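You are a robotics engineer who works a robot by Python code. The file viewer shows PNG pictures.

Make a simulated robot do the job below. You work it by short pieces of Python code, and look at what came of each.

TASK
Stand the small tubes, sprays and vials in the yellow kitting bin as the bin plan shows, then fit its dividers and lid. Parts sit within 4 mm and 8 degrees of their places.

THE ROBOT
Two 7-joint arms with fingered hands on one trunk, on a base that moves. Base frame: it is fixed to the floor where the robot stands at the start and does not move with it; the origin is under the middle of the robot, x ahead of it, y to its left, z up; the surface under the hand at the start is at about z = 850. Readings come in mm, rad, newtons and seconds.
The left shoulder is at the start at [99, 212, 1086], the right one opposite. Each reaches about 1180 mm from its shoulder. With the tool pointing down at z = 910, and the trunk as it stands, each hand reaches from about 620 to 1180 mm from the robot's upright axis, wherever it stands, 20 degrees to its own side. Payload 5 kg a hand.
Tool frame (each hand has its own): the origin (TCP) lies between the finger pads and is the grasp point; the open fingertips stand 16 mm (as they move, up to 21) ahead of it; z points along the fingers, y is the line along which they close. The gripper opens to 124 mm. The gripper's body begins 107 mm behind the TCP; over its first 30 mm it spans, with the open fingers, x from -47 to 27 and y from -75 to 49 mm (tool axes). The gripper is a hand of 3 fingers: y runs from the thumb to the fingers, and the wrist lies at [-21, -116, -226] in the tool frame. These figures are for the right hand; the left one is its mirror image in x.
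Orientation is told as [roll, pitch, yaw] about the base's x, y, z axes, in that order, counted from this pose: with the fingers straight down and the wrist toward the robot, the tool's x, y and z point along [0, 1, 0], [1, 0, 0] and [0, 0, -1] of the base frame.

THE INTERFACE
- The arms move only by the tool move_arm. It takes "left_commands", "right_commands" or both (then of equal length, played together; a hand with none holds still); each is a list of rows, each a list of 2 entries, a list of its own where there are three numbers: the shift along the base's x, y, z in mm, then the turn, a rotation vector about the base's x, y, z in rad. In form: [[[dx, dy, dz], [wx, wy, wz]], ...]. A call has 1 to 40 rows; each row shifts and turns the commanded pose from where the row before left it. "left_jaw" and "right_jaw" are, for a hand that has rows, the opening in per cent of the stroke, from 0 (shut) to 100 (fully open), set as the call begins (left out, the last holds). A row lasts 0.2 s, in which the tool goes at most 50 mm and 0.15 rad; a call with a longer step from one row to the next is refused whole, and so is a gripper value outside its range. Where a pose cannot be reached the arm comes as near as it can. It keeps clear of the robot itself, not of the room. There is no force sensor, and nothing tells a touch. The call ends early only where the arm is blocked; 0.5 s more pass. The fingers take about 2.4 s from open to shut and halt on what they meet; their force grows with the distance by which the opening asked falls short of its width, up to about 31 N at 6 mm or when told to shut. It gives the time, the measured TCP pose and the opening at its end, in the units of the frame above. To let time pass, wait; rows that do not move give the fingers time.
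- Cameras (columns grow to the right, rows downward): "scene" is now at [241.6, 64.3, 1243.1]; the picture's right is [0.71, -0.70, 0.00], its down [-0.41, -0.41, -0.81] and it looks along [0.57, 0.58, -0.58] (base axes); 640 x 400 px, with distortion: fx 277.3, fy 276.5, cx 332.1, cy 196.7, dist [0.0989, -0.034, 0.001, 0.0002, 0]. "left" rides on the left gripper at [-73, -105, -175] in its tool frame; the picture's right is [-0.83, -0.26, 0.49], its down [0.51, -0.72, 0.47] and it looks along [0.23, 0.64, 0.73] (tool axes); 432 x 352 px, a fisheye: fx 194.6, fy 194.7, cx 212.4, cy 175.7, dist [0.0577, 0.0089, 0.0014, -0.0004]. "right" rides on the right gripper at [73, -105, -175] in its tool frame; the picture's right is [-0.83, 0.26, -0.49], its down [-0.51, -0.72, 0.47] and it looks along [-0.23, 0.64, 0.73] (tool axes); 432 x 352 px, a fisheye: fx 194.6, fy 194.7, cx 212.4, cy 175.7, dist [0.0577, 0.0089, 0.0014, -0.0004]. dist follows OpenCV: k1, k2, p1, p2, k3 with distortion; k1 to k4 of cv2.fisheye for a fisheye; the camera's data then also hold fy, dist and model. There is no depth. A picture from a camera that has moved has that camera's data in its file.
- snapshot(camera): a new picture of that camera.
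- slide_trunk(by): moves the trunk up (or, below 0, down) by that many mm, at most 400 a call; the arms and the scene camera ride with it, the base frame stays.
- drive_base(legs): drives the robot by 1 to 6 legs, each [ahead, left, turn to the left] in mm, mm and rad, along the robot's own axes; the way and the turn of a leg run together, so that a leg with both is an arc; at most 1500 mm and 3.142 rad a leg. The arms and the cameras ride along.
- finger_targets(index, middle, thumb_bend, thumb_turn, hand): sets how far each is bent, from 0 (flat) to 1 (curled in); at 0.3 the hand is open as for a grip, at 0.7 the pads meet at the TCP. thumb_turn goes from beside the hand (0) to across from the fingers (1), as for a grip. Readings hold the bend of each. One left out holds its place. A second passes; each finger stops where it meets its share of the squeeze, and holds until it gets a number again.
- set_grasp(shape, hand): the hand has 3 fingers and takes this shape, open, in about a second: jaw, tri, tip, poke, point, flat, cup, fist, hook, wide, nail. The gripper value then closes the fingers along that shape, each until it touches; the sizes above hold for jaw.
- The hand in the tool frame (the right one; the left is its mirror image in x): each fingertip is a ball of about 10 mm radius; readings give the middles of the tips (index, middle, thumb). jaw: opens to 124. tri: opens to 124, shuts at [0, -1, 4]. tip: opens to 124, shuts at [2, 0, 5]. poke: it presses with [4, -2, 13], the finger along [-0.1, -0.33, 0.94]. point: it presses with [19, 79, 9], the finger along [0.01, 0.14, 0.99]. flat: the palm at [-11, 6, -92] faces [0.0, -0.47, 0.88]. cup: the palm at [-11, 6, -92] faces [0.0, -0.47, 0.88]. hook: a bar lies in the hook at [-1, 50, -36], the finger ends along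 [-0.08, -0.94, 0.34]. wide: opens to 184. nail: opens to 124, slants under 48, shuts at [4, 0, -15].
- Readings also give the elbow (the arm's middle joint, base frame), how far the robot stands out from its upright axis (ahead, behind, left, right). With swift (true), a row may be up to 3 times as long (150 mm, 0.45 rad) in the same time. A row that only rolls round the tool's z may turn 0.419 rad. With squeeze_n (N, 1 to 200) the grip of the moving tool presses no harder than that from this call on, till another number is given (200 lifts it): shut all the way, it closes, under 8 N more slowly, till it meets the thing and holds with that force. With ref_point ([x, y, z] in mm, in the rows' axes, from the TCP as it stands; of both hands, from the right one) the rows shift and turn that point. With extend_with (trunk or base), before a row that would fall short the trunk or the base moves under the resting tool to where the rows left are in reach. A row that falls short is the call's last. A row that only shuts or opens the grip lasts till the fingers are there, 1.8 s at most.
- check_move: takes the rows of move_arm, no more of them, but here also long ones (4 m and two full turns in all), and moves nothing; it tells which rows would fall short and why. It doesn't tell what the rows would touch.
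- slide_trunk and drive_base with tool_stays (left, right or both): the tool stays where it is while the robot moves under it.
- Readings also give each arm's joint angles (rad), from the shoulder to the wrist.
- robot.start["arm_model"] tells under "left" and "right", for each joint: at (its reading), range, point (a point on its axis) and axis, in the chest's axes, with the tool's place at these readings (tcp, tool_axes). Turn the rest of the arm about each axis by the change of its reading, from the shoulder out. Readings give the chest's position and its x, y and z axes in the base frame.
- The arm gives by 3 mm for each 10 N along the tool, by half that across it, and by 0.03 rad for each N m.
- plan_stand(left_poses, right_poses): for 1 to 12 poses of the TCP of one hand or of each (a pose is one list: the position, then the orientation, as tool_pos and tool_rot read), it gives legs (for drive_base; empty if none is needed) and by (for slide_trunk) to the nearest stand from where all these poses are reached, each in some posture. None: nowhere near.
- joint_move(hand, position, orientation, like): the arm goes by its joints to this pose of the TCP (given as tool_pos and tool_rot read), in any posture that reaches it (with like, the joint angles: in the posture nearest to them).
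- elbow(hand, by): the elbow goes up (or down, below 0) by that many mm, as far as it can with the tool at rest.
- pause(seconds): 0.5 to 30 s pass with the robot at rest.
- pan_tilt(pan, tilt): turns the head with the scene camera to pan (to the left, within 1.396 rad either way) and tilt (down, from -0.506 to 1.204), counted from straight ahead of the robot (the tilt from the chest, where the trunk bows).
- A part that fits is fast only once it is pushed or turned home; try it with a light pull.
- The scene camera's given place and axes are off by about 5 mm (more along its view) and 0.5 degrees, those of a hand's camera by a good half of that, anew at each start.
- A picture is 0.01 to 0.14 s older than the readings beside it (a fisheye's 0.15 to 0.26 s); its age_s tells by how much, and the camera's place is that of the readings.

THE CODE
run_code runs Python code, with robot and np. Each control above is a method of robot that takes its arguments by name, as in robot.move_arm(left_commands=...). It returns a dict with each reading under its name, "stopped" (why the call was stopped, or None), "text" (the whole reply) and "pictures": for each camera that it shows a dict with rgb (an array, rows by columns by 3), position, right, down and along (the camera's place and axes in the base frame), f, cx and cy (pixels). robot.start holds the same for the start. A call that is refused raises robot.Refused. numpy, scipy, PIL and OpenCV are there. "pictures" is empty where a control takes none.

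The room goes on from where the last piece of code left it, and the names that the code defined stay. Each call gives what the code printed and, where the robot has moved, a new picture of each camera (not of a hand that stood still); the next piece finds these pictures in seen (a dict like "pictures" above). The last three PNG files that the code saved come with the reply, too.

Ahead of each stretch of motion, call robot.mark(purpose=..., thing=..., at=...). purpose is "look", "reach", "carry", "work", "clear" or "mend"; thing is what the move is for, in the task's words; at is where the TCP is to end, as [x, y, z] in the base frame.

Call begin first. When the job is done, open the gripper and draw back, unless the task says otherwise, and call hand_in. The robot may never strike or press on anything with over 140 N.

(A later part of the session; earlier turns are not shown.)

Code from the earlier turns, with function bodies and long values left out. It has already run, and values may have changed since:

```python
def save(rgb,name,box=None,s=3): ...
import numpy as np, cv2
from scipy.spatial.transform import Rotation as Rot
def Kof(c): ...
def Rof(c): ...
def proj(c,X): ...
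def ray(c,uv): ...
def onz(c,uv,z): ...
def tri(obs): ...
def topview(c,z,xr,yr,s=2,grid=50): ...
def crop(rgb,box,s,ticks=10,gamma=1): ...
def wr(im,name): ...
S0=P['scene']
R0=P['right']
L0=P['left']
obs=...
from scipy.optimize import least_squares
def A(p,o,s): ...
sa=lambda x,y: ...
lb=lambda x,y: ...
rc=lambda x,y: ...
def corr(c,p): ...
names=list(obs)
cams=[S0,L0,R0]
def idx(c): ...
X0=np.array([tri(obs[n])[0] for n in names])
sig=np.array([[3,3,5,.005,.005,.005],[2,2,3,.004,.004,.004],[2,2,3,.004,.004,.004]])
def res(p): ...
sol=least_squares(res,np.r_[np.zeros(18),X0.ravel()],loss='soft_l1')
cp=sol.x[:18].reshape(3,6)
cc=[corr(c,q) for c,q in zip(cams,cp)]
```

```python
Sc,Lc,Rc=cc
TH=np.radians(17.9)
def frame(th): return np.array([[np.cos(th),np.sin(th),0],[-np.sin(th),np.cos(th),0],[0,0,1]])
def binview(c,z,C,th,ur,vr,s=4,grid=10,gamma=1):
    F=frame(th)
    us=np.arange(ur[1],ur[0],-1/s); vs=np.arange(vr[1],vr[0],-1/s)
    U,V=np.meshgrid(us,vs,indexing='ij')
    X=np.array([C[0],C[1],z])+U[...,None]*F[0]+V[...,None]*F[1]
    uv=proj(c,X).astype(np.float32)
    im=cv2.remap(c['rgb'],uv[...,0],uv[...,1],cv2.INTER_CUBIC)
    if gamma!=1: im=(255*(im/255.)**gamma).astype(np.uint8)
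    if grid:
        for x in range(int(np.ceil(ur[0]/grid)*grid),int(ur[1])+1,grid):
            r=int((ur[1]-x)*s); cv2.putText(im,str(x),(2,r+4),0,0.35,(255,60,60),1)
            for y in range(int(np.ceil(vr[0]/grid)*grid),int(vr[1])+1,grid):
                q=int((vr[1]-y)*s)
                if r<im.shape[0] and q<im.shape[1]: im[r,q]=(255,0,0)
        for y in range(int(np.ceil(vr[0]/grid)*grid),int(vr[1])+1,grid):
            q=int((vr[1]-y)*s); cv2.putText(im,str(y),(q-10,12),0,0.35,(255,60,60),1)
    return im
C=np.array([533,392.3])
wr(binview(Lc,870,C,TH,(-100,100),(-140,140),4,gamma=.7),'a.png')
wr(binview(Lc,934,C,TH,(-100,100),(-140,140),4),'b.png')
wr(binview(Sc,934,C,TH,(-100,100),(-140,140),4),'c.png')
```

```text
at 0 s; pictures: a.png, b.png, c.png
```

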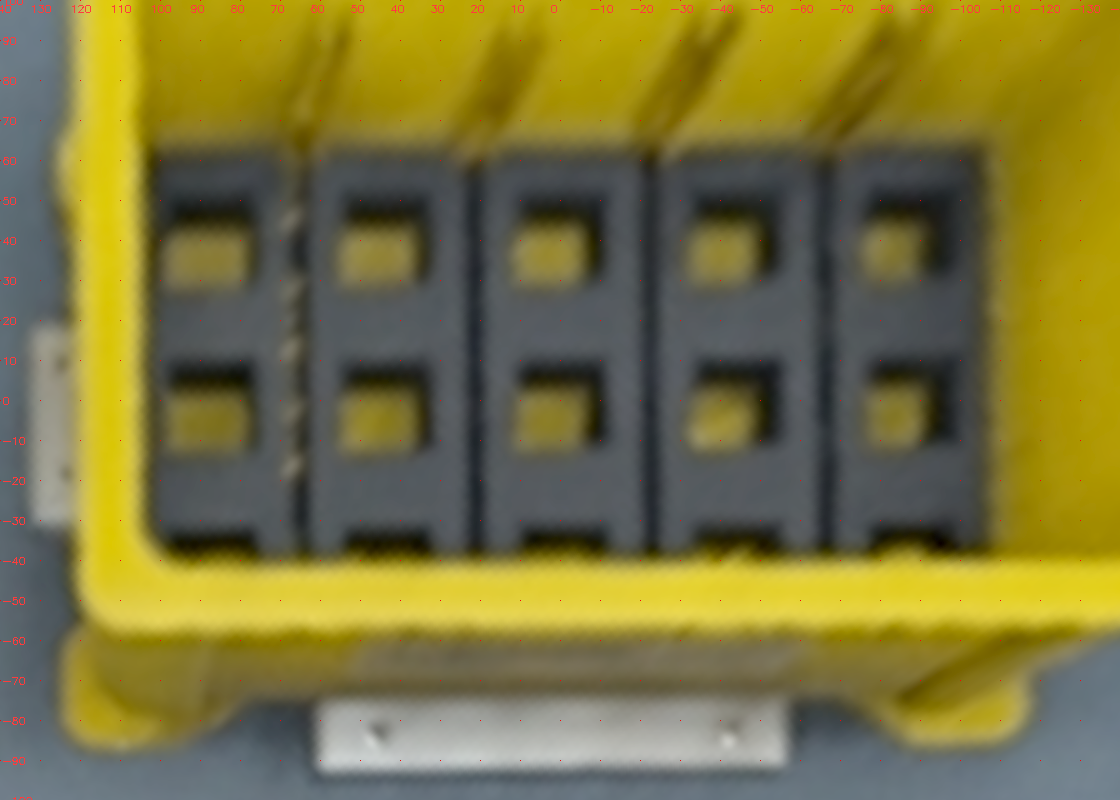

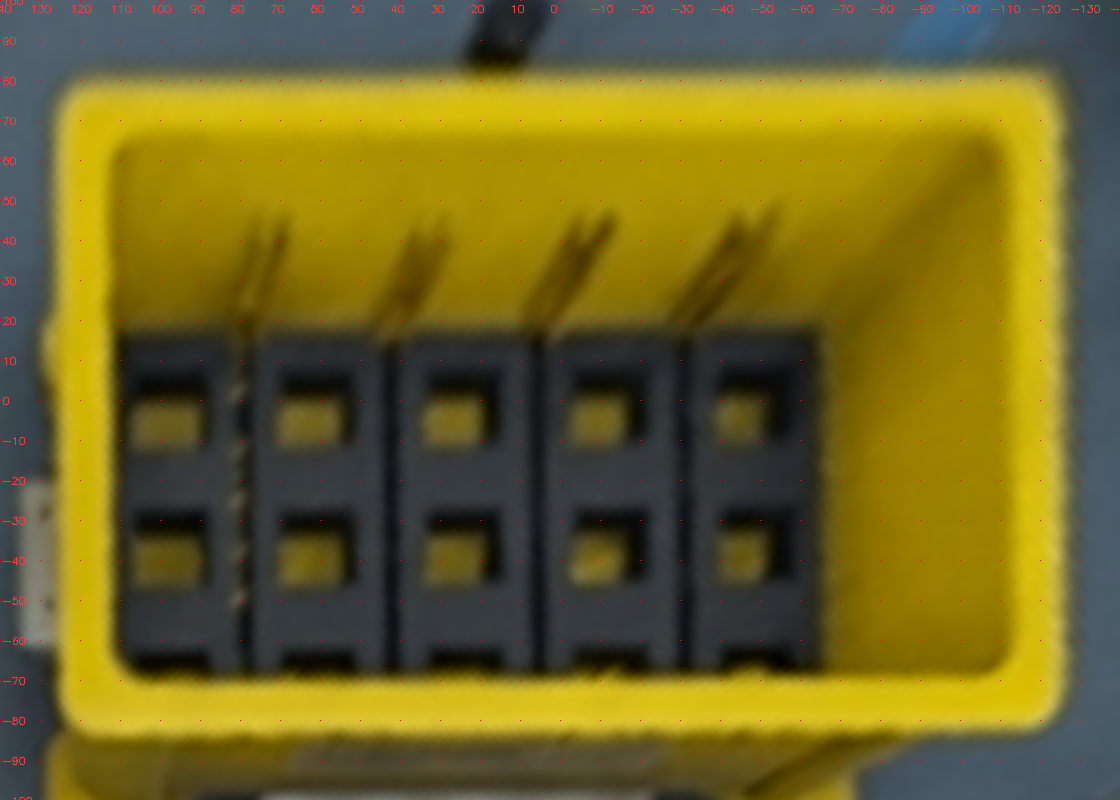

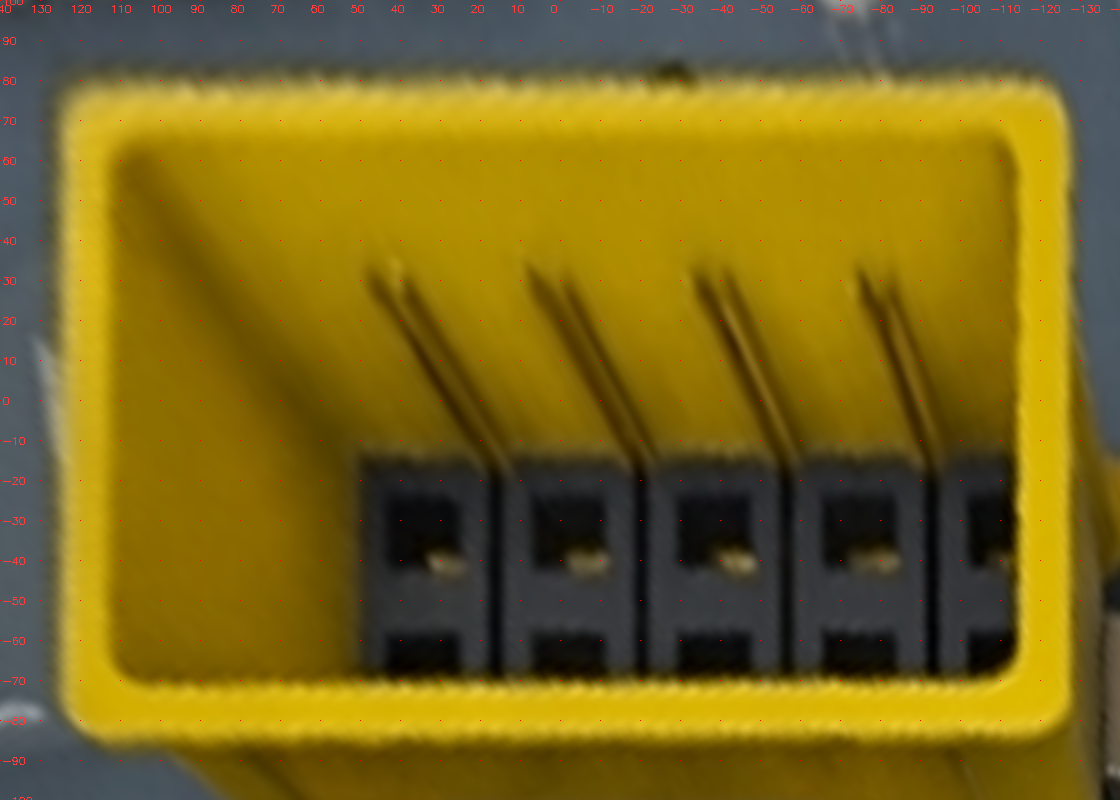

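```python
sb=lambda x,y:(Sc,(340+(x+.5)/5-.5,110+(y+.5)/5-.5))
r7=lambda x,y:(Rc,A((x,y),(0,200),7))
r5=lambda x,y:(Rc,A((x,y),(0,100),5))
l5=lambda x,y:(Lc,A((x,y),(180,30),5))
F=frame(TH); C3=np.array([532,392,0.])
def uv_(X): return F@(np.asarray(X)-C3)
for n,o in {'d1b':[sb(681,286),r7(771,46),l5(456,168)],'d1f':[sb(650,425),r7(695,442),l5(610,197)],
 'd2b':[sb(770,301),r7(877,68)],'d2f':[sb(757,447),r7(813,463)],'d3b':[sb(868,321),r7(980,93)],'d3f':[sb(868,478),r7(932,478)],
 'd4b':[sb(969,340),r7(1078,113)],'d4f':[sb(988,506),r7(1043,490)],
 'w1a':[sb(550,485),r7(574,606),l5(661,247)],'w1b':[sb(612,539),r7(647,703),l5(720,236)],
 'w2a':[sb(496,310),r7(527,166)],'w2b':[sb(569,301),r7(624,119)],
 'b2a':[sb(386,350),r7(370,315)],'b2b':[sb(353,388),r7(326,422)],
 'w3a':[sb(427,196),r5(335,373),l5(288,265)],
 'w4a':[sb(192,181),r5(92,378)],'w4b':[sb(254,187),r5(157,389)],
 'b3a':[sb(281,77),r5(238,104),l5(77,337)]}.items():
    X,e=tri(o); print(n,X,uv_(X),np.array(e))
print('w3b',onz(Lc,l5(326,262)[1],920.5),'b3b',onz(Lc,l5(107,334)[1],920.5))
print('vial2',onz(Lc,l5(370,492)[1],892.7),uv_(onz(Lc,l5(370,492)[1],892.7)))
wr(binview(Sc,858,C,TH,(-100,200),(150,500),3,gamma=.8),'a.png')
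wr(binview(Lc,858,C,TH,(-100,200),(150,500),3,gamma=.8),'b.png')
```

```text
d1b [869.3 243.  917.4] [ 275.2 -245.4  917.4] [0.3 0.4 0.2]
d1f [746.9 202.6 920.3] [ 146.2 -246.3  920.3] [0.3 0.1 0.2]
d2b [881.8 209.8 917. ] [ 276.8 -280.9  917. ] [0.1 0.1]
d2f [757.6 168.4 921.2] [ 146.  -282.1  921.2] [0.1 0.1]
d3b [892.5 174.8 916.7] [ 276.3 -317.5  916.7] [0.3 0.2]
d3f [770.  134.  918.5] [ 147.2 -318.6  918.5] [0.1 0.1]
d4b [903.8 141.2 916.7] [ 276.7 -352.9  916.7] [0.6 0.4]
d4f [781.7 100.3 918.2] [ 147.9 -354.3  918.2] [0.2 0.1]
w1a [687.6 212.1 917.4] [  92.7 -219.1  917.4] [0.3 0.  0.2]
w1b [672.5 182.1 916.9] [  69.2 -242.9  916.9] [0.2 0.3 0.2]
w2a [793.9 290.2 915.8] [ 218.  -177.4  915.8] [0.3 0.3]
w2b [823.1 271.7 916.2] [ 240.1 -203.9  916.2] [0. 0.]
b2a [730.  306.3 915.8] [ 162.1 -142.4  915.8] [0.2 0.2]
b2b [696.7 301.2 914.2] [ 128.8 -137.   914.2] [0.1 0.1]
w3a [880.4 376.  914. ] [ 326.6 -122.3  914. ] [0.2 0.2 0.1]
w4a [809.2 472.8 914.1] [288.7  -8.3 914.1] [0.2 0.2]
w4b [823.2 442.2 915.7] [292.5 -41.7 915.7] [0.4 0.5]
b3a [974.5 532.4 910.7] [464.3  -2.4 910.7] [0.2 0.7 0.4]
w3b [846.9 358.  920.5] b3b [929.8 508.3 920.5]
vial2 [667.8 425.1 892.7] [139.4 -10.3 892.7]
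at 0 s; pictures: a.png, b.png
```

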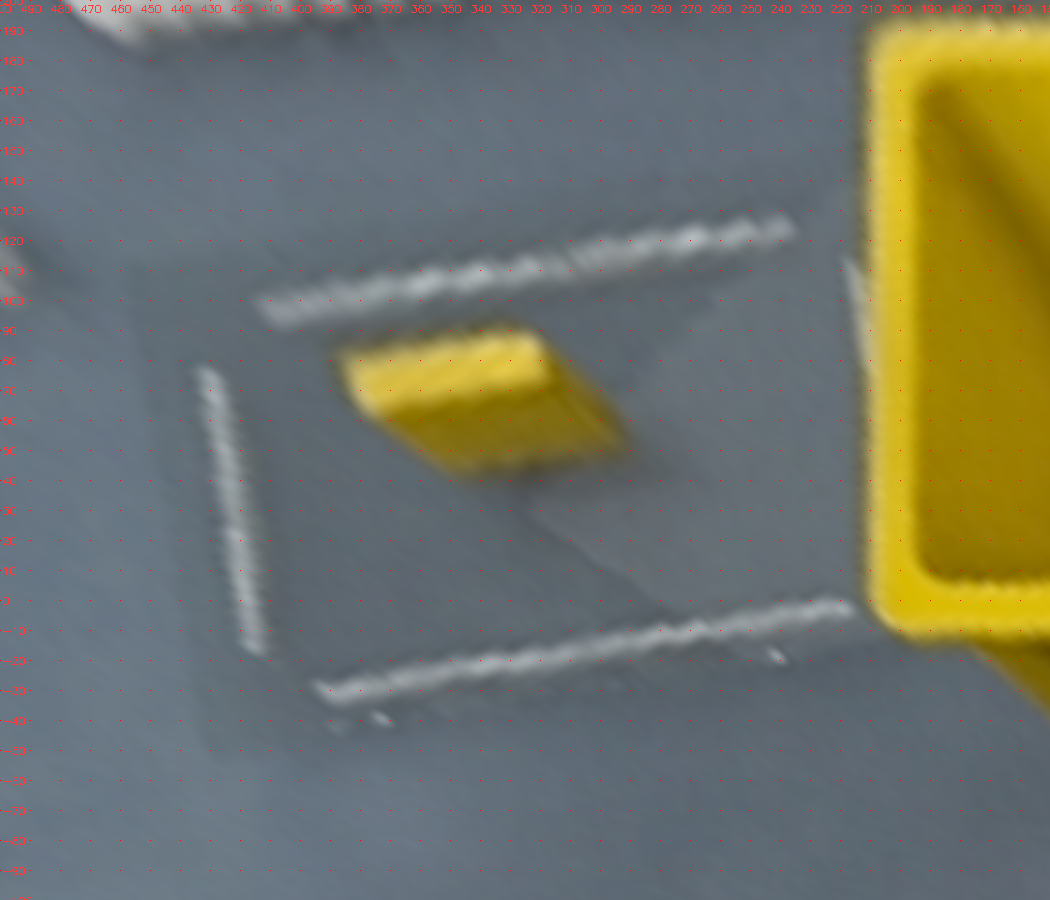

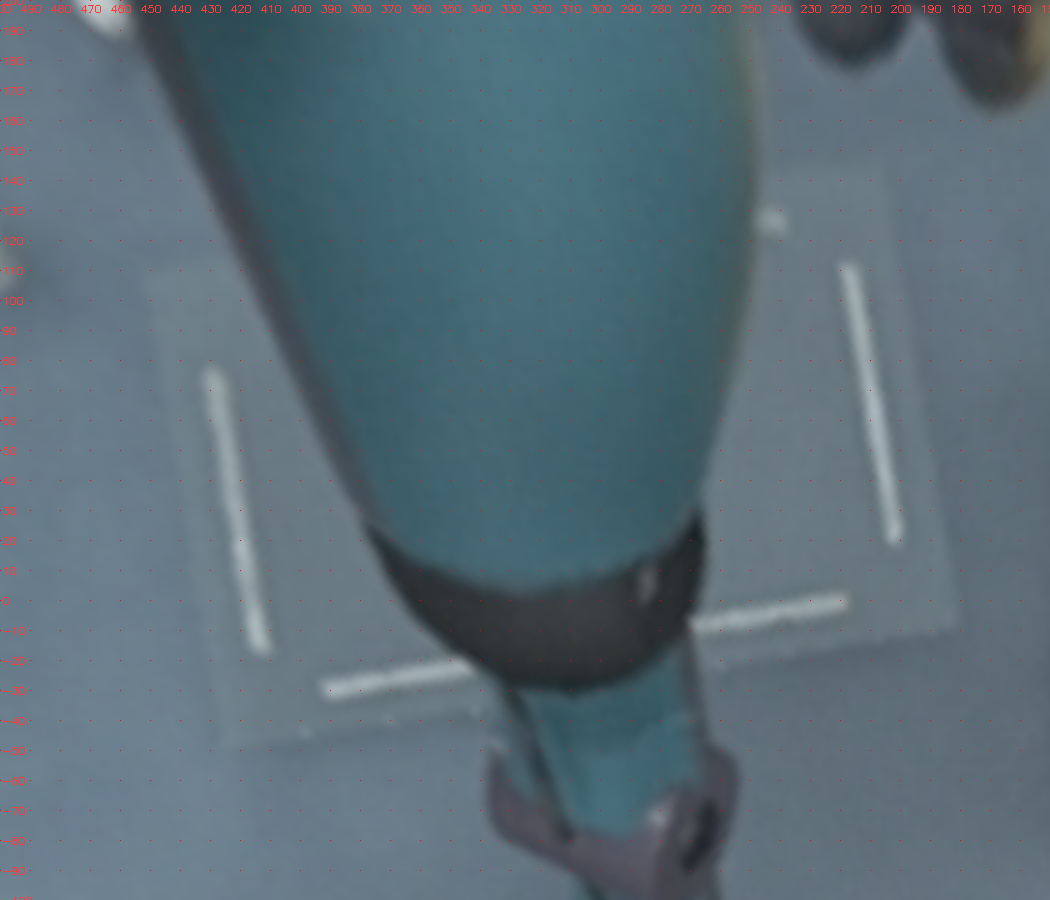

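```python
lib2=r'''
R0m=np.array([[0,1,0],[1,0,0],[0,0,-1.]]).T
def rpy2R(r): return Rot.from_euler('xyz',r).as_matrix()@R0m
def R2rpy(R): return Rot.from_matrix(R@R0m.T).as_euler('xyz')
def Rz(a): return Rot.from_rotvec([0,0,a]).as_matrix()
def Rtool(yaw,lean=0,pitch=0):
    # yaw about z; lean about closing axis (base x at yaw 0); pitch about base y at yaw 0
    return Rz(yaw)@Rot.from_rotvec([lean,0,0]).as_matrix()@Rot.from_rotvec([0,pitch,0]).as_matrix()@R0m
AM=robot.start['arm_model']
def fk(h,q,full=False):
    m=AM[h]; R=np.eye(3); t=np.zeros(3); pts=[]; axs=[]
    for i in range(7):
        p=np.array(m['point'][i]); a=np.array(m['axis'][i]); a=a/np.linalg.norm(a)
        pts.append(R@p+t); axs.append(R@a)
        Ri=Rot.from_rotvec(a*(q[i]-m['at'][i])).as_matrix()
        t=R@(p-Ri@p)+t; R=R@Ri
    P=R@np.array(m['tcp'])+t; Q=R@np.array(m['tool_axes']).T
    return (P,Q,np.array(pts),np.array(axs)) if full else (P,Q)
def ik(h,P,R,chestP,chestR,q0,it=120):
    m=AM[h]; rg=np.array(m['range']); mid=rg.mean(1); half=(rg[:,1]-rg[:,0])/2
    Pc=chestR.T@(P-chestP); Rc_=chestR.T@R; q=np.array(q0,float)
    for k in range(it):
        p,Q,pts,ax=fk(h,q,True)
        e=np.r_[(Pc-p)/300,Rot.from_matrix(Rc_@Q.T).as_rotvec()]
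        J=np.vstack([np.cross(ax,p-pts).T/300,ax.T])
        Ji=J.T@np.linalg.inv(J@J.T+1e-3*np.eye(6))
        g=-((q-mid)/half)**7/half
        dq=Ji@e+(np.eye(7)-np.linalg.pinv(J)@J)@g*(0.3 if k<it-20 else 0)
        n=np.abs(dq).max()
        if n>0.3: dq*=0.3/n
        q=np.clip(q+dq,rg[:,0],rg[:,1])
    return q,np.linalg.norm(e[:3])*300,np.linalg.norm(e[3:]),np.minimum(q-rg[:,0],rg[:,1]-q),chestR@pts.T+chestP[:,None]
'''
open('lib2.py','w').write(lib2); exec(lib2)
st=robot.start
chP=np.array(st['chest position']); chR=np.array(st['chest axes']).T
def W(u,v,z): return C3+F[0]*u+F[1]*v+np.array([0,0,z])
d=np.radians
RP={'sprF':(W(-72,-213,910),0),'w1':(W(81,-231,910),-45),'b2':(W(145,-140,910),81),'w2':(W(229,-190,910),40),'w3':(W(315,-122,910),92),'b3':(W(444,-5,910),100),
'sprB':(W(388,-15,910),10),'div4':(W(211,-353,1000),90),'p_fr':(W(-41,-87,915),0),'p_fm':(W(-41,44,915),0),'p_div':(W(0,66,915),90),'p_div4':(W(0,-66,915),90)}
LP={'WL1':(W(-71,545,910),-21),'BL':(W(36,539,910),23),'WL2':(W(114,506,910),6),'lid':(W(48,316,870),10),'p_fl':(W(-41,87,915),0),'p_lid':(W(0,0,950),0),'vial2':(W(139,-10,890),-90),'p_v':(W(-41,0,900),-90)}
def poses(D): return [list(map(float,p))+list(map(float,R2rpy(Rtool(TH+d(a))))) for p,a in D.values()]
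try:
    r=robot.plan_stand(left_poses=poses(LP),right_poses=poses(RP)); print(r['text'])
except Exception as e: print(e)
RP2={k:v for k,v in RP.items() if k!='b3'}
r=robot.plan_stand(left_poses=poses(LP),right_poses=poses(RP2)); print(r['text'])
print(tri([(Sc,(369.2,53)),(Lc,(149,76))]))
```

```text
legs: None
by: None
legs: [[75.0, 0.0, 0.0], [0.0, 0.0, 0.262]]
by: -200.0
(array([ 894.2,  595.1, 1109.5]), [0.9905972261319151, 0.7231923700088484])
at 0 s; pictures: scene
```

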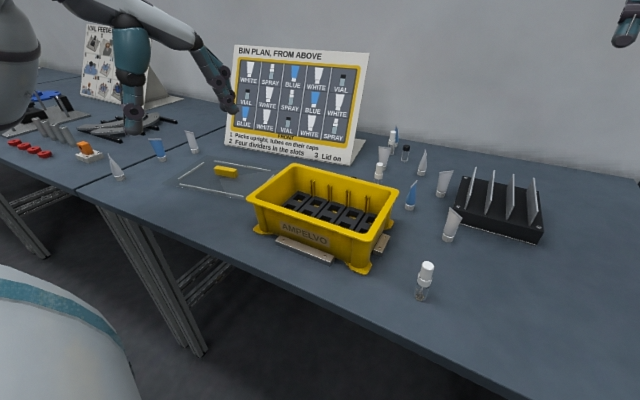

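```python
import time
def chest_at(u,v,hd,dz=0):
    p=W(u,v,0); Rr=Rz(TH+d(hd))
    return p+Rr@np.array([84,0,1097.5+dz]),Rr@chR
seeds={'left':[[0.178,1.175,1.433,2.286,1.635,-1.915,0.342],[1.5,0.6,1.4,1.6,1.7,-1.5,1.2]],'right':[[0.178,1.175,-1.433,2.286,-1.635,1.915,-0.342],[1.5,0.6,-1.4,1.6,-1.7,1.5,-1.2]]}
def ev(u,v,hd,dz=0):
    cP,cR=chest_at(u,v,hd,dz); out=[]
    for h,D in (('right',RP),('left',LP)):
        for k,(p,a) in D.items():
            best=None
            for s in seeds[h][:1]:
                q,ep,er,mg,pts=ik(h,p,Rtool(TH+d(a)),cP,cR,s,70)
                sc=(mg.min() if ep<2 and er<.02 else -ep/100-er)
                if best is None or sc>best[0]: best=(sc,mg.argmin())
            out.append(f"{k}:{best[0]:.2f}/{best[1]+1}")
    print((u,v,hd,dz),' '.join(out))
t=time.time()
ev(-628,-209.5,-17.9)
ev(-600,-50,0)
ev(-560,0,0)
ev(-560,-100,0)
ev(-560,-100,15)
ev(-560,0,0,100)
print(time.time()-t)
```

```text
(-628, -209.5, -17.9, 0) sprF:0.26/4 w1:0.35/6 b2:0.43/7 w2:0.12/3 w3:-0.79/2 b3:-2.57/2 sprB:-3.27/2 div4:0.56/6 p_fr:0.39/2 p_fm:0.12/2 p_div:0.13/7 p_div4:0.20/7 WL1:0.49/6 BL:0.56/6 WL2:0.64/6 lid:0.45/4 p_fl:-0.08/4 p_lid:0.03/4 vial2:0.58/5 p_v:0.30/4
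(-600, -50, 0, 0) sprF:-0.50/4 w1:0.25/6 b2:0.37/7 w2:0.04/7 w3:0.60/6 b3:-0.76/4 sprB:0.63/7 div4:0.23/2 p_fr:0.06/4 p_fm:0.23/4 p_div:0.01/7 p_div4:0.18/7 WL1:0.50/4 BL:0.49/4 WL2:0.66/4 lid:0.25/4 p_fl:-0.04/4 p_lid:0.15/2 vial2:0.13/2 p_v:0.32/2
(-560, 0, 0, 0) sprF:-1.06/4 w1:0.22/6 b2:0.37/7 w2:0.02/7 w3:0.59/6 b3:-0.32/4 sprB:0.68/7 div4:0.30/2 p_fr:-0.40/4 p_fm:0.08/4 p_div:-0.04/7 p_div4:0.19/7 WL1:0.34/4 BL:0.33/4 WL2:0.49/4 lid:0.12/4 p_fl:-0.44/4 p_lid:0.03/2 vial2:0.09/2 p_v:0.24/4
(-560, -100, 0, 0) sprF:-0.91/4 w1:0.24/6 b2:0.23/7 w2:0.19/7 w3:0.68/6 b3:-0.46/4 sprB:0.68/2 div4:0.25/2 p_fr:0.03/4 p_fm:0.24/4 p_div:-0.20/7 p_div4:0.02/7 WL1:0.56/4 BL:0.51/4 WL2:0.66/4 lid:0.21/4 p_fl:-0.72/4 p_lid:0.03/4 vial2:0.25/2 p_v:0.21/4
(-560, -100, 15, 0) sprF:-1.67/4 w1:0.11/6 b2:0.22/2 w2:0.22/7 w3:0.61/6 b3:0.46/4 sprB:0.71/6 div4:0.38/2 p_fr:-0.60/4 p_fm:0.10/4 p_div:-0.10/7 p_div4:0.12/2 WL1:0.60/4 BL:0.59/4 WL2:0.53/2 lid:0.32/4 p_fl:0.03/4 p_lid:-0.04/2 vial2:-0.67/2 p_v:0.13/2
(-560, 0, 0, 100) sprF:-1.18/4 w1:0.23/4 b2:0.44/7 w2:0.02/7 w3:0.67/6 b3:-0.31/4 sprB:0.73/5 div4:0.44/6 p_fr:-0.44/4 p_fm:0.07/4 p_div:0.04/7 p_div4:0.26/7 WL1:0.34/4 BL:0.33/4 WL2:0.49/4 lid:0.14/4 p_fl:-0.48/4 p_lid:0.01/2 vial2:0.08/2 p_v:0.21/2
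4.339735746383667
at 0 s; pictures: none, as the robot has not moved
```

```python
RP={'sprF':(W(-72,-213,910),60,0),'w1':(W(81,-231,910),-45,0),'b2':(W(145,-140,910),81,0),'w2':(W(229,-190,910),40,0),'w3':(W(315,-122,910),92,-20),'b3':(W(444,-5,910),100,-40),
'div4':(W(211,-353,1000),90,0),'p_fr':(W(-41,-87,915),0,0),'p_fm':(W(-41,-44,915),0,0),'p_w3':(W(41,-44,915),0,-20),'p_b3':(W(41,0,915),0,-40),'p_div':(W(0,66,915),90,0),'p_div4':(W(0,-66,915),90,0)}
LP={'WL1':(W(-71,545,910),-21,0),'WL2':(W(114,506,910),6,0),'lid':(W(48,316,870),10,0),'p_fl':(W(-41,87,915),0,0),'p_lid':(W(0,0,950),0,0),'vial2':(W(139,-10,890),-90,0),'p_v':(W(-41,0,900),-90,0),'sprB':(W(388,-15,910),-10,0)}
print('lean check: z axis for yaw 90, lean -40:',Rtool(d(90),d(-40))[:,2]*10)
def ev(u,v,hd,dz=0,sg=1):
    cP,cR=chest_at(u,v,hd,dz); out=[]; mn=9
    for h,D in (('right',RP),('left',LP)):
        for k,(p,a,l) in D.items():
            q,ep,er,mg,pts=ik(h,p,Rtool(TH+d(a),d(l*sg)),cP,cR,seeds[h][0],70)
            sc=(mg.min() if ep<2 and er<.02 else -ep/100-er); mn=min(mn,sc)
            out.append(f"{k}:{sc:.2f}/{mg.argmin()+1}")
    print((u,v,hd,dz),round(mn,2),' '.join(out))
sg=1 if Rtool(d(90),d(-40))[0,2]>0 else -1
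for a in [(-640,-50,0),(-680,-50,0),(-640,-130,0),(-680,-130,0),(-640,-200,0),(-640,-200,15),(-680,-200,15),(-640,50,0),(-680,50,0),(-640,50,-10),(-680,-80,10),(-640,-80,10),(-628,-209,8)]:
    ev(*a,sg=sg)
```

```text
lean check: z axis for yaw 90, lean -40: [ 6.4 -0.  -7.7]
(-640, -50, 0, 0) -1.97 sprF:0.03/2 w1:0.28/6 b2:0.45/7 w2:-0.03/7 w3:0.86/6 b3:0.60/2 div4:0.38/6 p_fr:0.15/4 p_fm:0.19/4 p_w3:0.34/6 p_b3:0.25/6 p_div:0.11/7 p_div4:0.26/7 WL1:0.57/4 WL2:0.76/4 lid:0.35/4 p_fl:0.09/4 p_lid:0.15/2 vial2:0.08/2 p_v:0.29/2 sprB:-1.97/2
(-680, -50, 0, 0) -2.63 sprF:0.05/2 w1:0.30/6 b2:0.52/7 w2:-0.15/7 w3:0.83/2 b3:-0.02/4 div4:0.36/6 p_fr:0.24/4 p_fm:0.28/4 p_w3:0.37/6 p_b3:0.27/6 p_div:0.21/7 p_div4:0.34/7 WL1:0.65/4 WL2:0.66/2 lid:0.45/4 p_fl:0.18/4 p_lid:0.13/2 vial2:0.02/2 p_v:0.25/2 sprB:-2.63/2
(-640, -130, 0, 0) -1.06 sprF:-0.27/2 w1:0.29/6 b2:0.36/7 w2:0.10/7 w3:0.82/2 b3:0.46/2 div4:0.45/6 p_fr:0.24/4 p_fm:0.30/4 p_w3:0.35/6 p_b3:0.25/6 p_div:0.06/7 p_div4:0.17/7 WL1:0.67/6 WL2:0.80/2 lid:0.43/4 p_fl:0.08/4 p_lid:0.20/4 vial2:0.19/2 p_v:0.42/4 sprB:-1.06/2
(-680, -130, 0, 0) -1.82 sprF:-0.22/2 w1:0.31/6 b2:0.44/7 w2:0.01/7 w3:0.73/2 b3:-0.27/4 div4:0.43/6 p_fr:0.32/4 p_fm:0.38/4 p_w3:0.37/6 p_b3:0.29/6 p_div:0.18/7 p_div4:0.26/7 WL1:0.74/6 WL2:0.70/2 lid:0.52/4 p_fl:0.18/4 p_lid:0.29/2 vial2:0.13/2 p_v:0.38/2 sprB:-1.82/2
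(-640, -200, 0, 0) -0.73 sprF:-0.73/2 w1:0.30/6 b2:0.30/7 w2:0.19/7 w3:0.71/2 b3:0.27/2 div4:0.52/6 p_fr:0.34/4 p_fm:0.41/4 p_w3:0.35/6 p_b3:0.17/2 p_div:0.05/7 p_div4:0.10/7 WL1:0.64/6 WL2:0.80/2 lid:0.52/4 p_fl:0.11/4 p_lid:0.19/4 vial2:0.28/2 p_v:0.44/4 sprB:-0.31/2
(-640, -200, 15, 0) -3.43 sprF:0.07/4 w1:0.20/6 b2:0.18/7 w2:0.24/7 w3:0.74/7 b3:0.81/2 div4:0.30/2 p_fr:0.19/4 p_fm:0.26/4 p_w3:0.29/6 p_b3:0.21/6 p_div:-0.15/7 p_div4:0.00/7 WL1:0.75/5 WL2:0.41/2 lid:0.44/2 p_fl:0.24/4 p_lid:0.15/2 vial2:-0.72/2 p_v:0.20/2 sprB:-3.43/2
(-680, -200, 15, 0) -4.08 sprF:0.17/4 w1:0.22/6 b2:0.27/7 w2:0.16/7 w3:0.84/7 b3:0.59/4 div4:0.27/2 p_fr:0.26/4 p_fm:0.33/4 p_w3:0.31/6 p_b3:0.22/6 p_div:0.00/7 p_div4:0.08/7 WL1:0.67/2 WL2:0.33/2 lid:0.38/2 p_fl:0.29/2 p_lid:0.11/2 vial2:-1.33/2 p_v:0.15/2 sprB:-4.08/2
(-640, 50, 0, 0) -3.14 sprF:0.18/2 w1:0.28/6 b2:0.58/7 w2:-0.29/7 w3:0.76/6 b3:0.74/2 div4:0.19/2 p_fr:0.09/4 p_fm:0.11/4 p_w3:0.34/6 p_b3:0.24/6 p_div:0.22/7 p_div4:0.41/7 WL1:0.38/4 WL2:0.62/4 lid:0.29/4 p_fl:0.12/2 p_lid:-0.43/2 vial2:-0.58/2 p_v:0.10/2 sprB:-3.14/2
(-680, 50, 0, 0) -3.69 sprF:0.20/2 w1:0.31/6 b2:0.64/6 w2:-0.41/7 w3:0.74/6 b3:0.33/4 div4:0.10/2 p_fr:0.18/4 p_fm:0.20/4 p_w3:0.37/6 p_b3:0.26/6 p_div:0.30/7 p_div4:0.47/7 WL1:0.45/4 WL2:0.58/2 lid:0.39/4 p_fl:0.12/2 p_lid:-0.48/2 vial2:-1.00/2 p_v:0.07/2 sprB:-3.69/2
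(-640, 50, -10, 0) -1.12 sprF:0.17/2 w1:0.35/6 b2:0.64/7 w2:-0.36/7 w3:0.76/2 b3:0.36/4 div4:0.30/6 p_fr:0.18/4 p_fm:0.20/4 p_w3:0.40/6 p_b3:0.31/1 p_div:0.30/7 p_div4:0.47/7 WL1:0.35/4 WL2:0.55/4 lid:0.21/4 p_fl:0.05/4 p_lid:0.12/2 vial2:0.16/2 p_v:0.31/2 sprB:-1.12/2
(-680, -80, 10, 0) -4.13 sprF:-0.08/7 w1:0.23/6 b2:0.43/7 w2:0.00/7 w3:0.82/6 b3:0.64/4 div4:0.26/2 p_fr:0.17/4 p_fm:0.21/4 p_w3:0.32/6 p_b3:0.23/6 p_div:0.10/7 p_div4:0.24/7 WL1:0.76/4 WL2:0.42/2 lid:0.38/2 p_fl:0.19/2 p_lid:-0.07/2 vial2:-1.42/2 p_v:0.08/2 sprB:-4.13/2
(-640, -80, 10, 0) -3.54 sprF:0.00/7 w1:0.20/6 b2:0.35/7 w2:0.05/7 w3:0.82/6 b3:0.86/2 div4:0.30/2 p_fr:0.08/4 p_fm:0.13/4 p_w3:0.29/6 p_b3:0.21/6 p_div:0.00/7 p_div4:0.16/7 WL1:0.68/4 WL2:0.49/2 lid:0.44/2 p_fl:0.17/4 p_lid:0.01/2 vial2:-0.91/2 p_v:0.12/2 sprB:-3.54/2
(-628, -209, 8, 0) -1.81 sprF:0.11/4 w1:0.25/6 b2:0.19/7 w2:0.26/7 w3:0.75/7 b3:0.61/2 div4:0.22/2 p_fr:0.25/4 p_fm:0.32/4 p_w3:0.32/6 p_b3:0.21/6 p_div:0.00/7 p_div4:0.00/7 WL1:0.86/6 WL2:0.60/2 lid:0.56/4 p_fl:0.15/4 p_lid:0.24/4 vial2:0.11/2 p_v:0.39/2 sprB:-1.81/2
at 0 s; pictures: none, as the robot has not moved
```

```python
def cur(h,s=None):
    s=s or st
    return np.array(s[h+'_tool_pos'],float),rpy2R(s[h+'_tool_rot'])
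def longrows(P,R,wps):
    rows=[]
    for p,r in wps:
        rows.append([list(map(float,p-P)),list(map(float,Rot.from_matrix(r@R.T).as_rotvec()))]); P,R=p,r
    return rows
def vcheck(h,stand,wps):
    u,v,hd=stand; p0=W(u,v,0); Rr=Rz(TH+d(hd))
    w=[(Rr.T@(p-p0),Rr.T@r) for p,r in wps]
    P_,R_=cur(h)
    r=robot.check_move(**{h+'_commands':longrows(P_,R_,w)})
    return r
def T(u,v,z,a,l=0,p=0): return (W(u,v,z),Rtool(TH+d(a),d(l),d(p)))
stand=(-660,-130,3)
r=vcheck('right',stand,[T(81,-231,1000,-45),T(81,-231,910,-45),T(81,-231,1020,-45),T(-41,-44,1020,0),T(-41,-44,915,0),T(-41,-44,1020,0),T(229,-190,1020,40),T(229,-190,910,40),T(229,-190,1020,40),T(0,-87,1020,0),T(0,-87,915,0),T(0,-87,1020,0),T(444,-5,1020,100,-40),T(444,-5,910,100,-40),T(444,-5,1020,100,-40),T(41,0,1020,0,-40),T(41,0,915,0,-40)])
print(r['text']); print(r.keys())
r=vcheck('left',stand,[T(139,-10,1020,-10),T(139,-10,890,-10),T(139,-10,1020,-10),T(388,-15,1020,-10),T(388,-15,910,-10),T(388,-15,1020,-10),T(-41,87,1020,0),T(-41,87,915,0),T(-41,87,1020,0),T(-71,545,1020,-21),T(-71,545,910,-21),T(-71,545,1020,-21),T(0,0,1020,0),T(0,0,940,0)])
print(r['text'])
```

```text
right hand would fall short: row 13, 14, 15, 16 (row 13: joint 7 at its end (1 is at the shoulder); short by 178.0 mm and 0.733 rad; another posture of the arm reaches the last pose; with extend_with the robot looks for a place from which the rows are in reach)
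right fingertips at the last pose, as now bent (base frame): [[779.0, 94.0, 905.0], [778.0, 74.0, 920.0], [635.0, 96.0, 912.0]]
dict_keys(['stopped', 'text', 'right hand would fall short', 'right fingertips at the last pose, as now bent (base frame)', 'pictures'])
left hand would fall short: row 1, 2, 3, 4, 5, 6, 7 (row 1: the arm would meet the other arm; short by 8.0 mm and 0.0 rad; another posture of the arm reaches the last pose; with extend_with the robot looks for a place from which the rows are in reach)
left fingertips at the last pose, as now bent (base frame): [[736.0, 83.0, 936.0], [738.0, 108.0, 935.0], [594.0, 100.0, 938.0]]
at 0 s; pictures: scene
```

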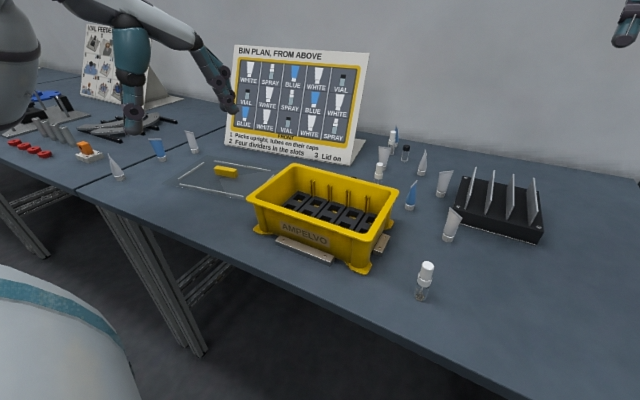

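```python
np.set_printoptions(precision=2,suppress=True,linewidth=170)
qL=np.array(AM['left']['at'])
print(fk('right',qL)[0],fk('left',qL)[0])
seedset=[qL,[2.0,0.5,-1.2,1.6,1.3,-1.5,0.8],[1.2,0.8,-0.5,1.8,0.5,-1.5,0.5],[0.6,1.2,1.0,1.8,1.5,-1.5,0.5],[1.0,0.3,0,1.8,0,-1.5,0]]
cP,cR=chest_at(-660,-130,3)
for k,(p,a,l) in RP.items():
    print(k)
    for s in seedset[:3]:
        q,ep,er,mg,pts=ik('right',p,Rtool(TH+d(a),d(l)),cP,cR,s,100)
        print('   ',q,round(ep),round(er,2),round(mg.min(),2),'elbow',uv_(pts[:,3]).round())
```

```text
[ 250.41 -539.6   166.83] [250.4 539.6 166.7]
sprF
    [-0.31  2.12  0.97  2.31  1.63 -0.7   0.25] 0 0.0 0.21 elbow [-295. -716. 1232.]
    [ 1.9   1.05 -1.09  2.31  1.46 -1.2   0.24] 0 0.0 0.21 elbow [-271. -722. 1023.]
    [ 1.68  0.97 -0.84  2.31  1.41 -1.34  0.21] 0 0.0 0.21 elbow [-264. -702.  963.]
w1
    [-0.54  2.51  1.2   1.99  1.27 -1.68  2.14] 0 0.0 0.06 elbow [-158. -573. 1232.]
    [ 2.53  0.65 -1.86  1.99  1.23 -1.74  2.12] 0 0.0 0.27 elbow [-153. -579. 1206.]
    [ 2.53  0.65 -1.86  1.99  1.23 -1.74  2.12] 0 0.0 0.27 elbow [-153. -580. 1206.]
b2
    [-0.73  2.47  1.37  1.57  2.09 -0.95 -0.62] 0 0.0 0.1 elbow [-147. -587. 1160.]
    [ 1.98  0.64 -1.14  1.57  1.69 -1.29 -0.49] 0 0.0 0.71 elbow [-138. -573. 1013.]
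    [ 1.9   0.6  -1.01  1.57  1.61 -1.37 -0.49] 0 0.0 0.63 elbow [-137. -560.  983.]
w2
    [-0.68  2.45  1.29  1.55  1.63 -0.83  0.24] 0 0.0 0.12 elbow [-155. -596. 1175.]
    [ 2.01  0.67 -1.17  1.55  1.29 -1.21  0.19] 0 0.0 0.8 elbow [-145. -588. 1023.]
    [ 1.84  0.59 -0.9   1.55  1.15 -1.36  0.13] 0 0.0 0.64 elbow [-143. -559.  960.]
w3
    [-0.84  2.57  1.49  1.14  2.04 -0.94 -1.14] 85 0.1 0.0 elbow [-118. -544. 1123.]
    [ 2.02  0.42 -1.09  1.12  1.59 -1.22 -1.07] 0 0.0 0.79 elbow [ -95. -478. 1019.]
    [ 1.94  0.37 -0.92  1.12  1.45 -1.31 -1.08] 0 0.0 0.7 elbow [ -96. -460.  988.]
b3
    [-0.91  2.57  1.54  0.9   2.03 -0.73 -1.49] 311 0.31 0.0 elbow [-117. -544. 1096.]
    [ 2.09  0.05 -1.04  0.52  1.61 -0.98 -1.67] 0 0.0 0.45 elbow [ -72. -304. 1048.]
    [ 2.06  0.03 -0.91  0.52  1.49 -1.01 -1.67] 0 0.0 0.43 elbow [ -73. -299. 1040.]
div4
    [-0.68  2.36  1.43  1.18  2.31 -1.39 -1.14] 0 0.0 0.2 elbow [-178. -628. 1173.]
    [ 2.19  0.76 -1.21  1.18  2.   -1.57 -1.03] 0 0.0 0.44 elbow [-162. -620. 1093.]
    [ 2.17  0.75 -1.17  1.18  1.97 -1.59 -1.02] 0 0.0 0.42 elbow [-161. -618. 1086.]
p_fr
    [-0.62  2.57  1.38  2.26  1.13 -1.5   1.78] 1 0.0 0.0 elbow [-137. -546. 1213.]
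    [ 2.42  0.59 -1.65  2.26  1.09 -1.59  1.74] 0 0.0 0.25 elbow [-128. -549. 1172.]
    [ 2.41  0.59 -1.64  2.26  1.09 -1.6   1.73] 0 0.0 0.25 elbow [-127. -549. 1169.]
p_fm
    [-0.71  2.57  1.48  2.21  1.11 -1.6   1.79] 49 0.09 0.0 elbow [-127. -545. 1179.]
    [ 2.43  0.48 -1.67  2.21  1.11 -1.59  1.79] 0 0.0 0.31 elbow [-110. -504. 1184.]
    [ 2.43  0.48 -1.66  2.21  1.11 -1.6   1.78] 0 0.0 0.31 elbow [-110. -504. 1182.]
p_w3
    [-0.79  2.57  1.52  1.96  1.06 -1.86  1.47] 147 0.24 0.0 elbow [-121. -545. 1147.]
    [ 2.54  0.3  -1.82  1.91  1.19 -1.67  1.52] 0 0.0 0.34 elbow [ -99. -419. 1231.]
    [ 2.53  0.3  -1.82  1.91  1.19 -1.67  1.52] 0 0.0 0.33 elbow [ -99. -419. 1230.]
p_b3
    [-0.75  2.57  1.4   1.86  1.11 -2.01  1.44] 267 0.45 0.0 elbow [-124. -545. 1161.]
    [ 2.63 -0.   -1.99  1.69  1.32 -1.78  1.4 ] 0 0.0 0.23 elbow [-111. -279. 1272.]
    [ 2.63 -0.   -1.99  1.69  1.32 -1.78  1.4 ] 0 0.0 0.23 elbow [-111. -279. 1272.]
p_div
    [-0.8   2.57  1.52  1.78  1.83 -0.91 -0.22] 91 0.14 0.0 elbow [-120. -544. 1142.]
    [ 2.02  0.38 -1.23  1.77  1.57 -1.24 -0.19] 0 0.0 0.75 elbow [ -91. -459. 1014.]
    [ 1.94  0.35 -1.13  1.77  1.51 -1.32 -0.19] 0 0.0 0.69 elbow [ -94. -447.  982.]
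p_div4
    [-0.69  2.46  1.37  1.9   2.   -0.87 -0.43] 0 0.0 0.1 elbow [-151. -588. 1178.]
    [ 1.98  0.64 -1.17  1.9   1.67 -1.26 -0.3 ] 0 0.0 0.61 elbow [-139. -573. 1009.]
    [ 1.89  0.6  -1.06  1.9   1.62 -1.34 -0.3 ] 0 0.0 0.61 elbow [-139. -561.  977.]
at 0 s; pictures: none, as the robot has not moved
```

```python
RP={'sprF':(W(-72,-213,910),30,0),'w1':(W(81,-231,910),-45,0),'w3':(W(315,-122,910),92,0),'b3':(W(444,-5,910),100,-30),'b3b':(W(444,-5,910),100,-40),'sprB':(W(388,-15,910),20,0),'w4':(W(290,-25,910),7,0),'v2':(W(139,-10,890),45,0),
'div4':(W(211,-353,1000),90,0),'p_fr':(W(-41,-87,915),0,0),'p_fl':(W(-41,44,915),0,0),'p_fl+':(W(-41,44,1020),0,0),'p_b3':(W(41,0,1020),0,-35),'p_vc':(W(41,-87,900),45,-25),'p_v1':(W(0,87,900),0,20),'p_div':(W(0,66,915),90,0)}
LP={'WL1':(W(-71,545,910),-21,0),'WL2':(W(114,506,910),6,0),'lid':(W(48,316,870),10,0),'p_fl':(W(-41,87,915),0,0),'p_f2':(W(-41,44,1020),0,0),'p_lid':(W(0,0,950),0,0),'vial2':(W(139,-10,890),-45,0),'p_v':(W(-41,0,900),-90,0),'sprB':(W(388,-15,910),-20,0)}
def ev(u,v,hd,dz=0):
    cP,cR=chest_at(u,v,hd,dz); out=[]; mn=9
    for h,D in (('right',RP),('left',LP)):
        for k,(p,a,l) in D.items():
            q,ep,er,mg,pts=ik(h,p,Rtool(TH+d(a),d(l)),cP,cR,seedset[1],70)
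            sc=(mg.min() if ep<2 and er<.02 else -ep/100-er); mn=min(mn,sc)
            out.append(f"{k}:{sc:.2f}/{mg.argmin()+1}")
    print((u,v,hd,dz),round(mn,2),' '.join(out))
for a in [(-660,-130,3),(-628,-209,5),(-640,-130,0),(-640,-80,0),(-640,-30,0),(-640,-130,8),(-660,-60,5),(-620,-130,3)]: ev(*a)
```

```text
(-660, -130, 3, 0) -0.25 sprF:0.09/4 w1:0.26/6 w3:0.50/6 b3:-0.25/4 b3b:0.45/2 sprB:0.51/2 w4:0.66/6 v2:0.78/6 div4:0.42/6 p_fr:0.25/4 p_fl:0.41/6 p_fl+:0.36/6 p_b3:0.20/6 p_vc:0.37/4 p_v1:0.47/4 p_div:0.75/4 WL1:0.80/4 WL2:0.86/6 lid:0.50/4 p_fl:0.15/4 p_f2:0.22/4 p_lid:0.28/4 vial2:0.76/4 p_v:0.50/4 sprB:0.70/2
(-628, -209, 5, 0) 0.04 sprF:0.04/4 w1:0.25/6 w3:0.57/6 b3:0.12/4 b3b:0.48/2 sprB:0.49/2 w4:0.62/6 v2:0.75/6 div4:0.48/6 p_fr:0.28/4 p_fl:0.39/6 p_fl+:0.34/6 p_b3:0.17/6 p_vc:0.39/4 p_v1:0.49/6 p_div:0.68/2 WL1:0.88/5 WL2:0.88/6 lid:0.54/4 p_fl:0.12/4 p_f2:0.17/4 p_lid:0.21/4 vial2:0.70/4 p_v:0.46/4 sprB:0.82/2
(-640, -130, 0, 0) -0.15 sprF:0.07/4 w1:0.27/6 w3:0.52/6 b3:-0.15/2 b3b:0.43/2 sprB:0.47/2 w4:0.64/2 v2:0.77/6 div4:0.43/6 p_fr:0.24/4 p_fl:0.41/6 p_fl+:0.36/6 p_b3:0.20/6 p_vc:0.36/4 p_v1:0.46/4 p_div:0.72/2 WL1:0.75/2 WL2:0.90/6 lid:0.43/4 p_fl:0.08/4 p_f2:0.15/4 p_lid:0.20/4 vial2:0.67/4 p_v:0.42/4 sprB:0.83/6
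(-640, -80, 0, 0) 0.06 sprF:0.06/4 w1:0.26/6 w3:0.50/6 b3:0.14/4 b3b:0.52/2 sprB:0.56/2 w4:0.66/6 v2:0.75/4 div4:0.40/6 p_fr:0.18/4 p_fl:0.35/4 p_fl+:0.36/6 p_b3:0.20/6 p_vc:0.31/4 p_v1:0.38/4 p_div:0.67/4 WL1:0.64/4 WL2:0.81/4 lid:0.37/4 p_fl:0.08/4 p_f2:0.16/4 p_lid:0.22/4 vial2:0.67/4 p_v:0.42/4 sprB:0.77/2
(-640, -30, 0, 0) 0.07 sprF:0.07/4 w1:0.26/6 w3:0.47/6 b3:0.33/4 b3b:0.60/2 sprB:0.65/2 w4:0.67/6 v2:0.71/4 div4:0.36/6 p_fr:0.13/4 p_fl:0.28/4 p_fl+:0.34/4 p_b3:0.20/6 p_vc:0.27/4 p_v1:0.32/4 p_div:0.62/4 WL1:0.53/4 WL2:0.73/4 lid:0.33/4 p_fl:0.09/4 p_f2:0.18/4 p_lid:0.26/4 vial2:0.69/4 p_v:0.43/4 sprB:0.69/2
(-640, -130, 8, 0) 0.0 sprF:0.00/4 w1:0.22/6 w3:0.54/6 b3:0.53/4 b3b:0.69/2 sprB:0.70/2 w4:0.62/6 v2:0.70/4 div4:0.43/6 p_fr:0.16/4 p_fl:0.36/4 p_fl+:0.33/6 p_b3:0.17/6 p_vc:0.28/4 p_v1:0.37/4 p_div:0.64/4 WL1:0.78/4 WL2:0.84/6 lid:0.49/4 p_fl:0.15/4 p_f2:0.22/4 p_lid:0.28/4 vial2:0.76/4 p_v:0.50/4 sprB:0.61/2
(-660, -60, 5, 0) 0.07 sprF:0.07/4 w1:0.24/6 w3:0.48/6 b3:0.18/4 b3b:0.64/2 sprB:0.70/2 w4:0.66/6 v2:0.73/4 div4:0.37/6 p_fr:0.15/4 p_fl:0.31/4 p_fl+:0.35/6 p_b3:0.19/6 p_vc:0.29/4 p_v1:0.35/4 p_div:0.64/4 WL1:0.65/4 WL2:0.82/6 lid:0.44/4 p_fl:0.18/4 p_f2:0.26/4 p_lid:0.34/4 vial2:0.79/4 p_v:0.52/4 sprB:0.55/2
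(-620, -130, 3, 0) 0.0 sprF:0.00/4 w1:0.24/6 w3:0.55/6 b3:0.47/2 b3b:0.59/2 sprB:0.60/2 w4:0.62/6 v2:0.70/4 div4:0.44/6 p_fr:0.16/4 p_fl:0.37/4 p_fl+:0.34/6 p_b3:0.18/6 p_vc:0.28/4 p_v1:0.39/4 p_div:0.64/4 WL1:0.73/4 WL2:0.88/4 lid:0.40/4 p_fl:0.06/4 p_f2:0.13/4 p_lid:0.18/4 vial2:0.64/4 p_v:0.39/4 sprB:0.80/2
at 0 s; pictures: none, as the robot has not moved
```

```python
p0=W(-655,-110,0); hd=TH+d(4)
x,y,h0=st['robot x, y, heading']; x=y=h0=0
th=hd-h0; V=np.array([[np.sin(th),-(1-np.cos(th))],[1-np.cos(th),np.sin(th)]])/th
leg=np.linalg.solve(V,p0[:2]-[x,y]); print(leg,th)
end=p0+Rz(hd)@cur('right')[0]
robot.mark(purpose='reach',thing='the small tubes, sprays and vials',at=[float(a) for a in end])
st=robot.drive_base(legs=[[float(leg[0]),float(leg[1]),float(th)]]); print(st['text'])
st=robot.pan_tilt(pan=0.28,tilt=0.62); print(st['text'])
```

```text
[-40.35  95.94] 0.38222710618675815
time_s: 2.0
left_tool_pos: [94.7, 731.7, 1083.9]
left_tool_rot: [-0.002, 0.0, 0.384]
left_finger_gap: 123.9
left_shape: jaw
left_bend: [0.3, 0.3, 0.3, 0.97]
left_fingertips: [[-9.0, 71.1, 4.8], [16.2, 71.0, 5.2], [0.1, -72.4, 1.5]]
left_joint angles: [0.178, 1.173, 1.433, 2.286, 1.635, -1.915, 0.342]
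left_elbow: [-272.4, 717.7, 945.2]
right_tool_pos: [667.0, 493.2, 1192.2]
right_tool_rot: [-0.001, 0.001, 0.384]
right_finger_gap: 123.9
right_shape: jaw
right_bend: [0.3, 0.3, 0.3, 0.97]
right_fingertips: [[8.8, 71.3, 4.3], [-15.6, 71.7, 4.8], [0.8, -72.1, 2.3]]
right_joint angles: [2.597, 0.248, -1.417, 1.381, -1.827, 1.613, -2.033]
right_elbow: [546.0, 12.4, 1272.6]
trunk travel left (down, up): [-275.0, 288.0]
robot x, y, heading: [-58.7, 83.4, 0.391]
stands out: [920.0, 297.0, 743.0, 377.0]
chest position: [18.9, 117.3, 1097.6]
chest axes: [[0.7491, 0.3018, -0.5897], [-0.3744, 0.9273, -0.001], [0.5465, 0.2215, 0.8076]]
head pan, tilt: [0.789, 0.623]
time_s: 3.4
left_tool_pos: [96.5, 728.7, 1084.4]
left_tool_rot: [-0.001, 0.0, 0.384]
left_finger_gap: 123.9
left_shape: jaw
left_bend: [0.3, 0.3, 0.3, 0.97]
left_fingertips: [[-9.0, 71.1, 4.8], [16.2, 71.0, 5.2], [0.1, -72.4, 1.5]]
left_joint angles: [0.178, 1.175, 1.433, 2.286, 1.635, -1.915, 0.342]
left_elbow: [-273.6, 718.1, 949.0]
right_tool_pos: [668.4, 492.3, 1192.1]
right_tool_rot: [0.0, 0.001, 0.384]
right_finger_gap: 123.9
right_shape: jaw
right_bend: [0.3, 0.3, 0.3, 0.97]
right_fingertips: [[8.8, 71.3, 4.3], [-15.6, 71.7, 4.8], [0.8, -72.1, 2.3]]
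right_joint angles: [2.597, 0.248, -1.417, 1.381, -1.827, 1.613, -2.033]
right_elbow: [546.0, 12.4, 1272.6]
trunk travel left (down, up): [-275.0, 288.0]
robot x, y, heading: [-58.6, 83.4, 0.391]
stands out: [921.0, 297.0, 742.0, 378.0]
chest position: [18.7, 115.0, 1098.0]
chest axes: [[0.7487, 0.3021, -0.59], [-0.3741, 0.9274, 0.0], [0.5472, 0.2207, 0.8074]]
head pan, tilt: [0.279, 0.62]
at 3 s; pictures: scene, right, left
```

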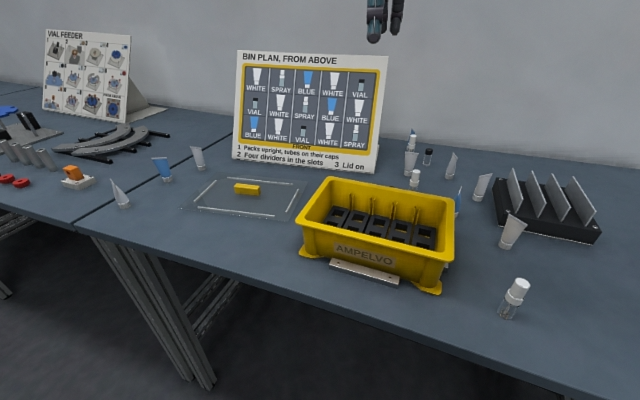

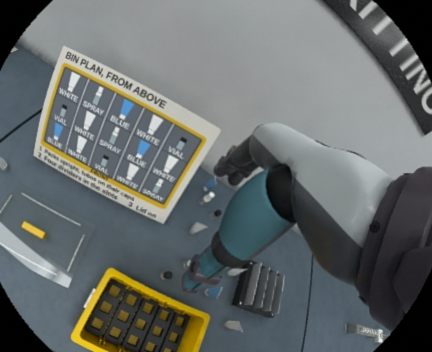

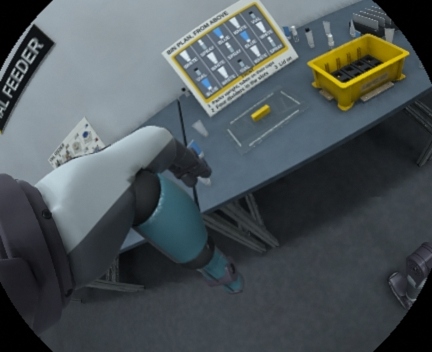

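```python
S1,R1,L1=seen['scene'],seen['right'],seen['left']
wr(crop(L1['rgb'],(150,40,310,200),7),'a.png')
wr(crop(R1['rgb'],(60,160,300,352),5),'b.png')
wr(crop(S1['rgb'],(100,100,330,240),5),'c.png')
```

```text
at 3 s; pictures: a.png, b.png, c.png
```

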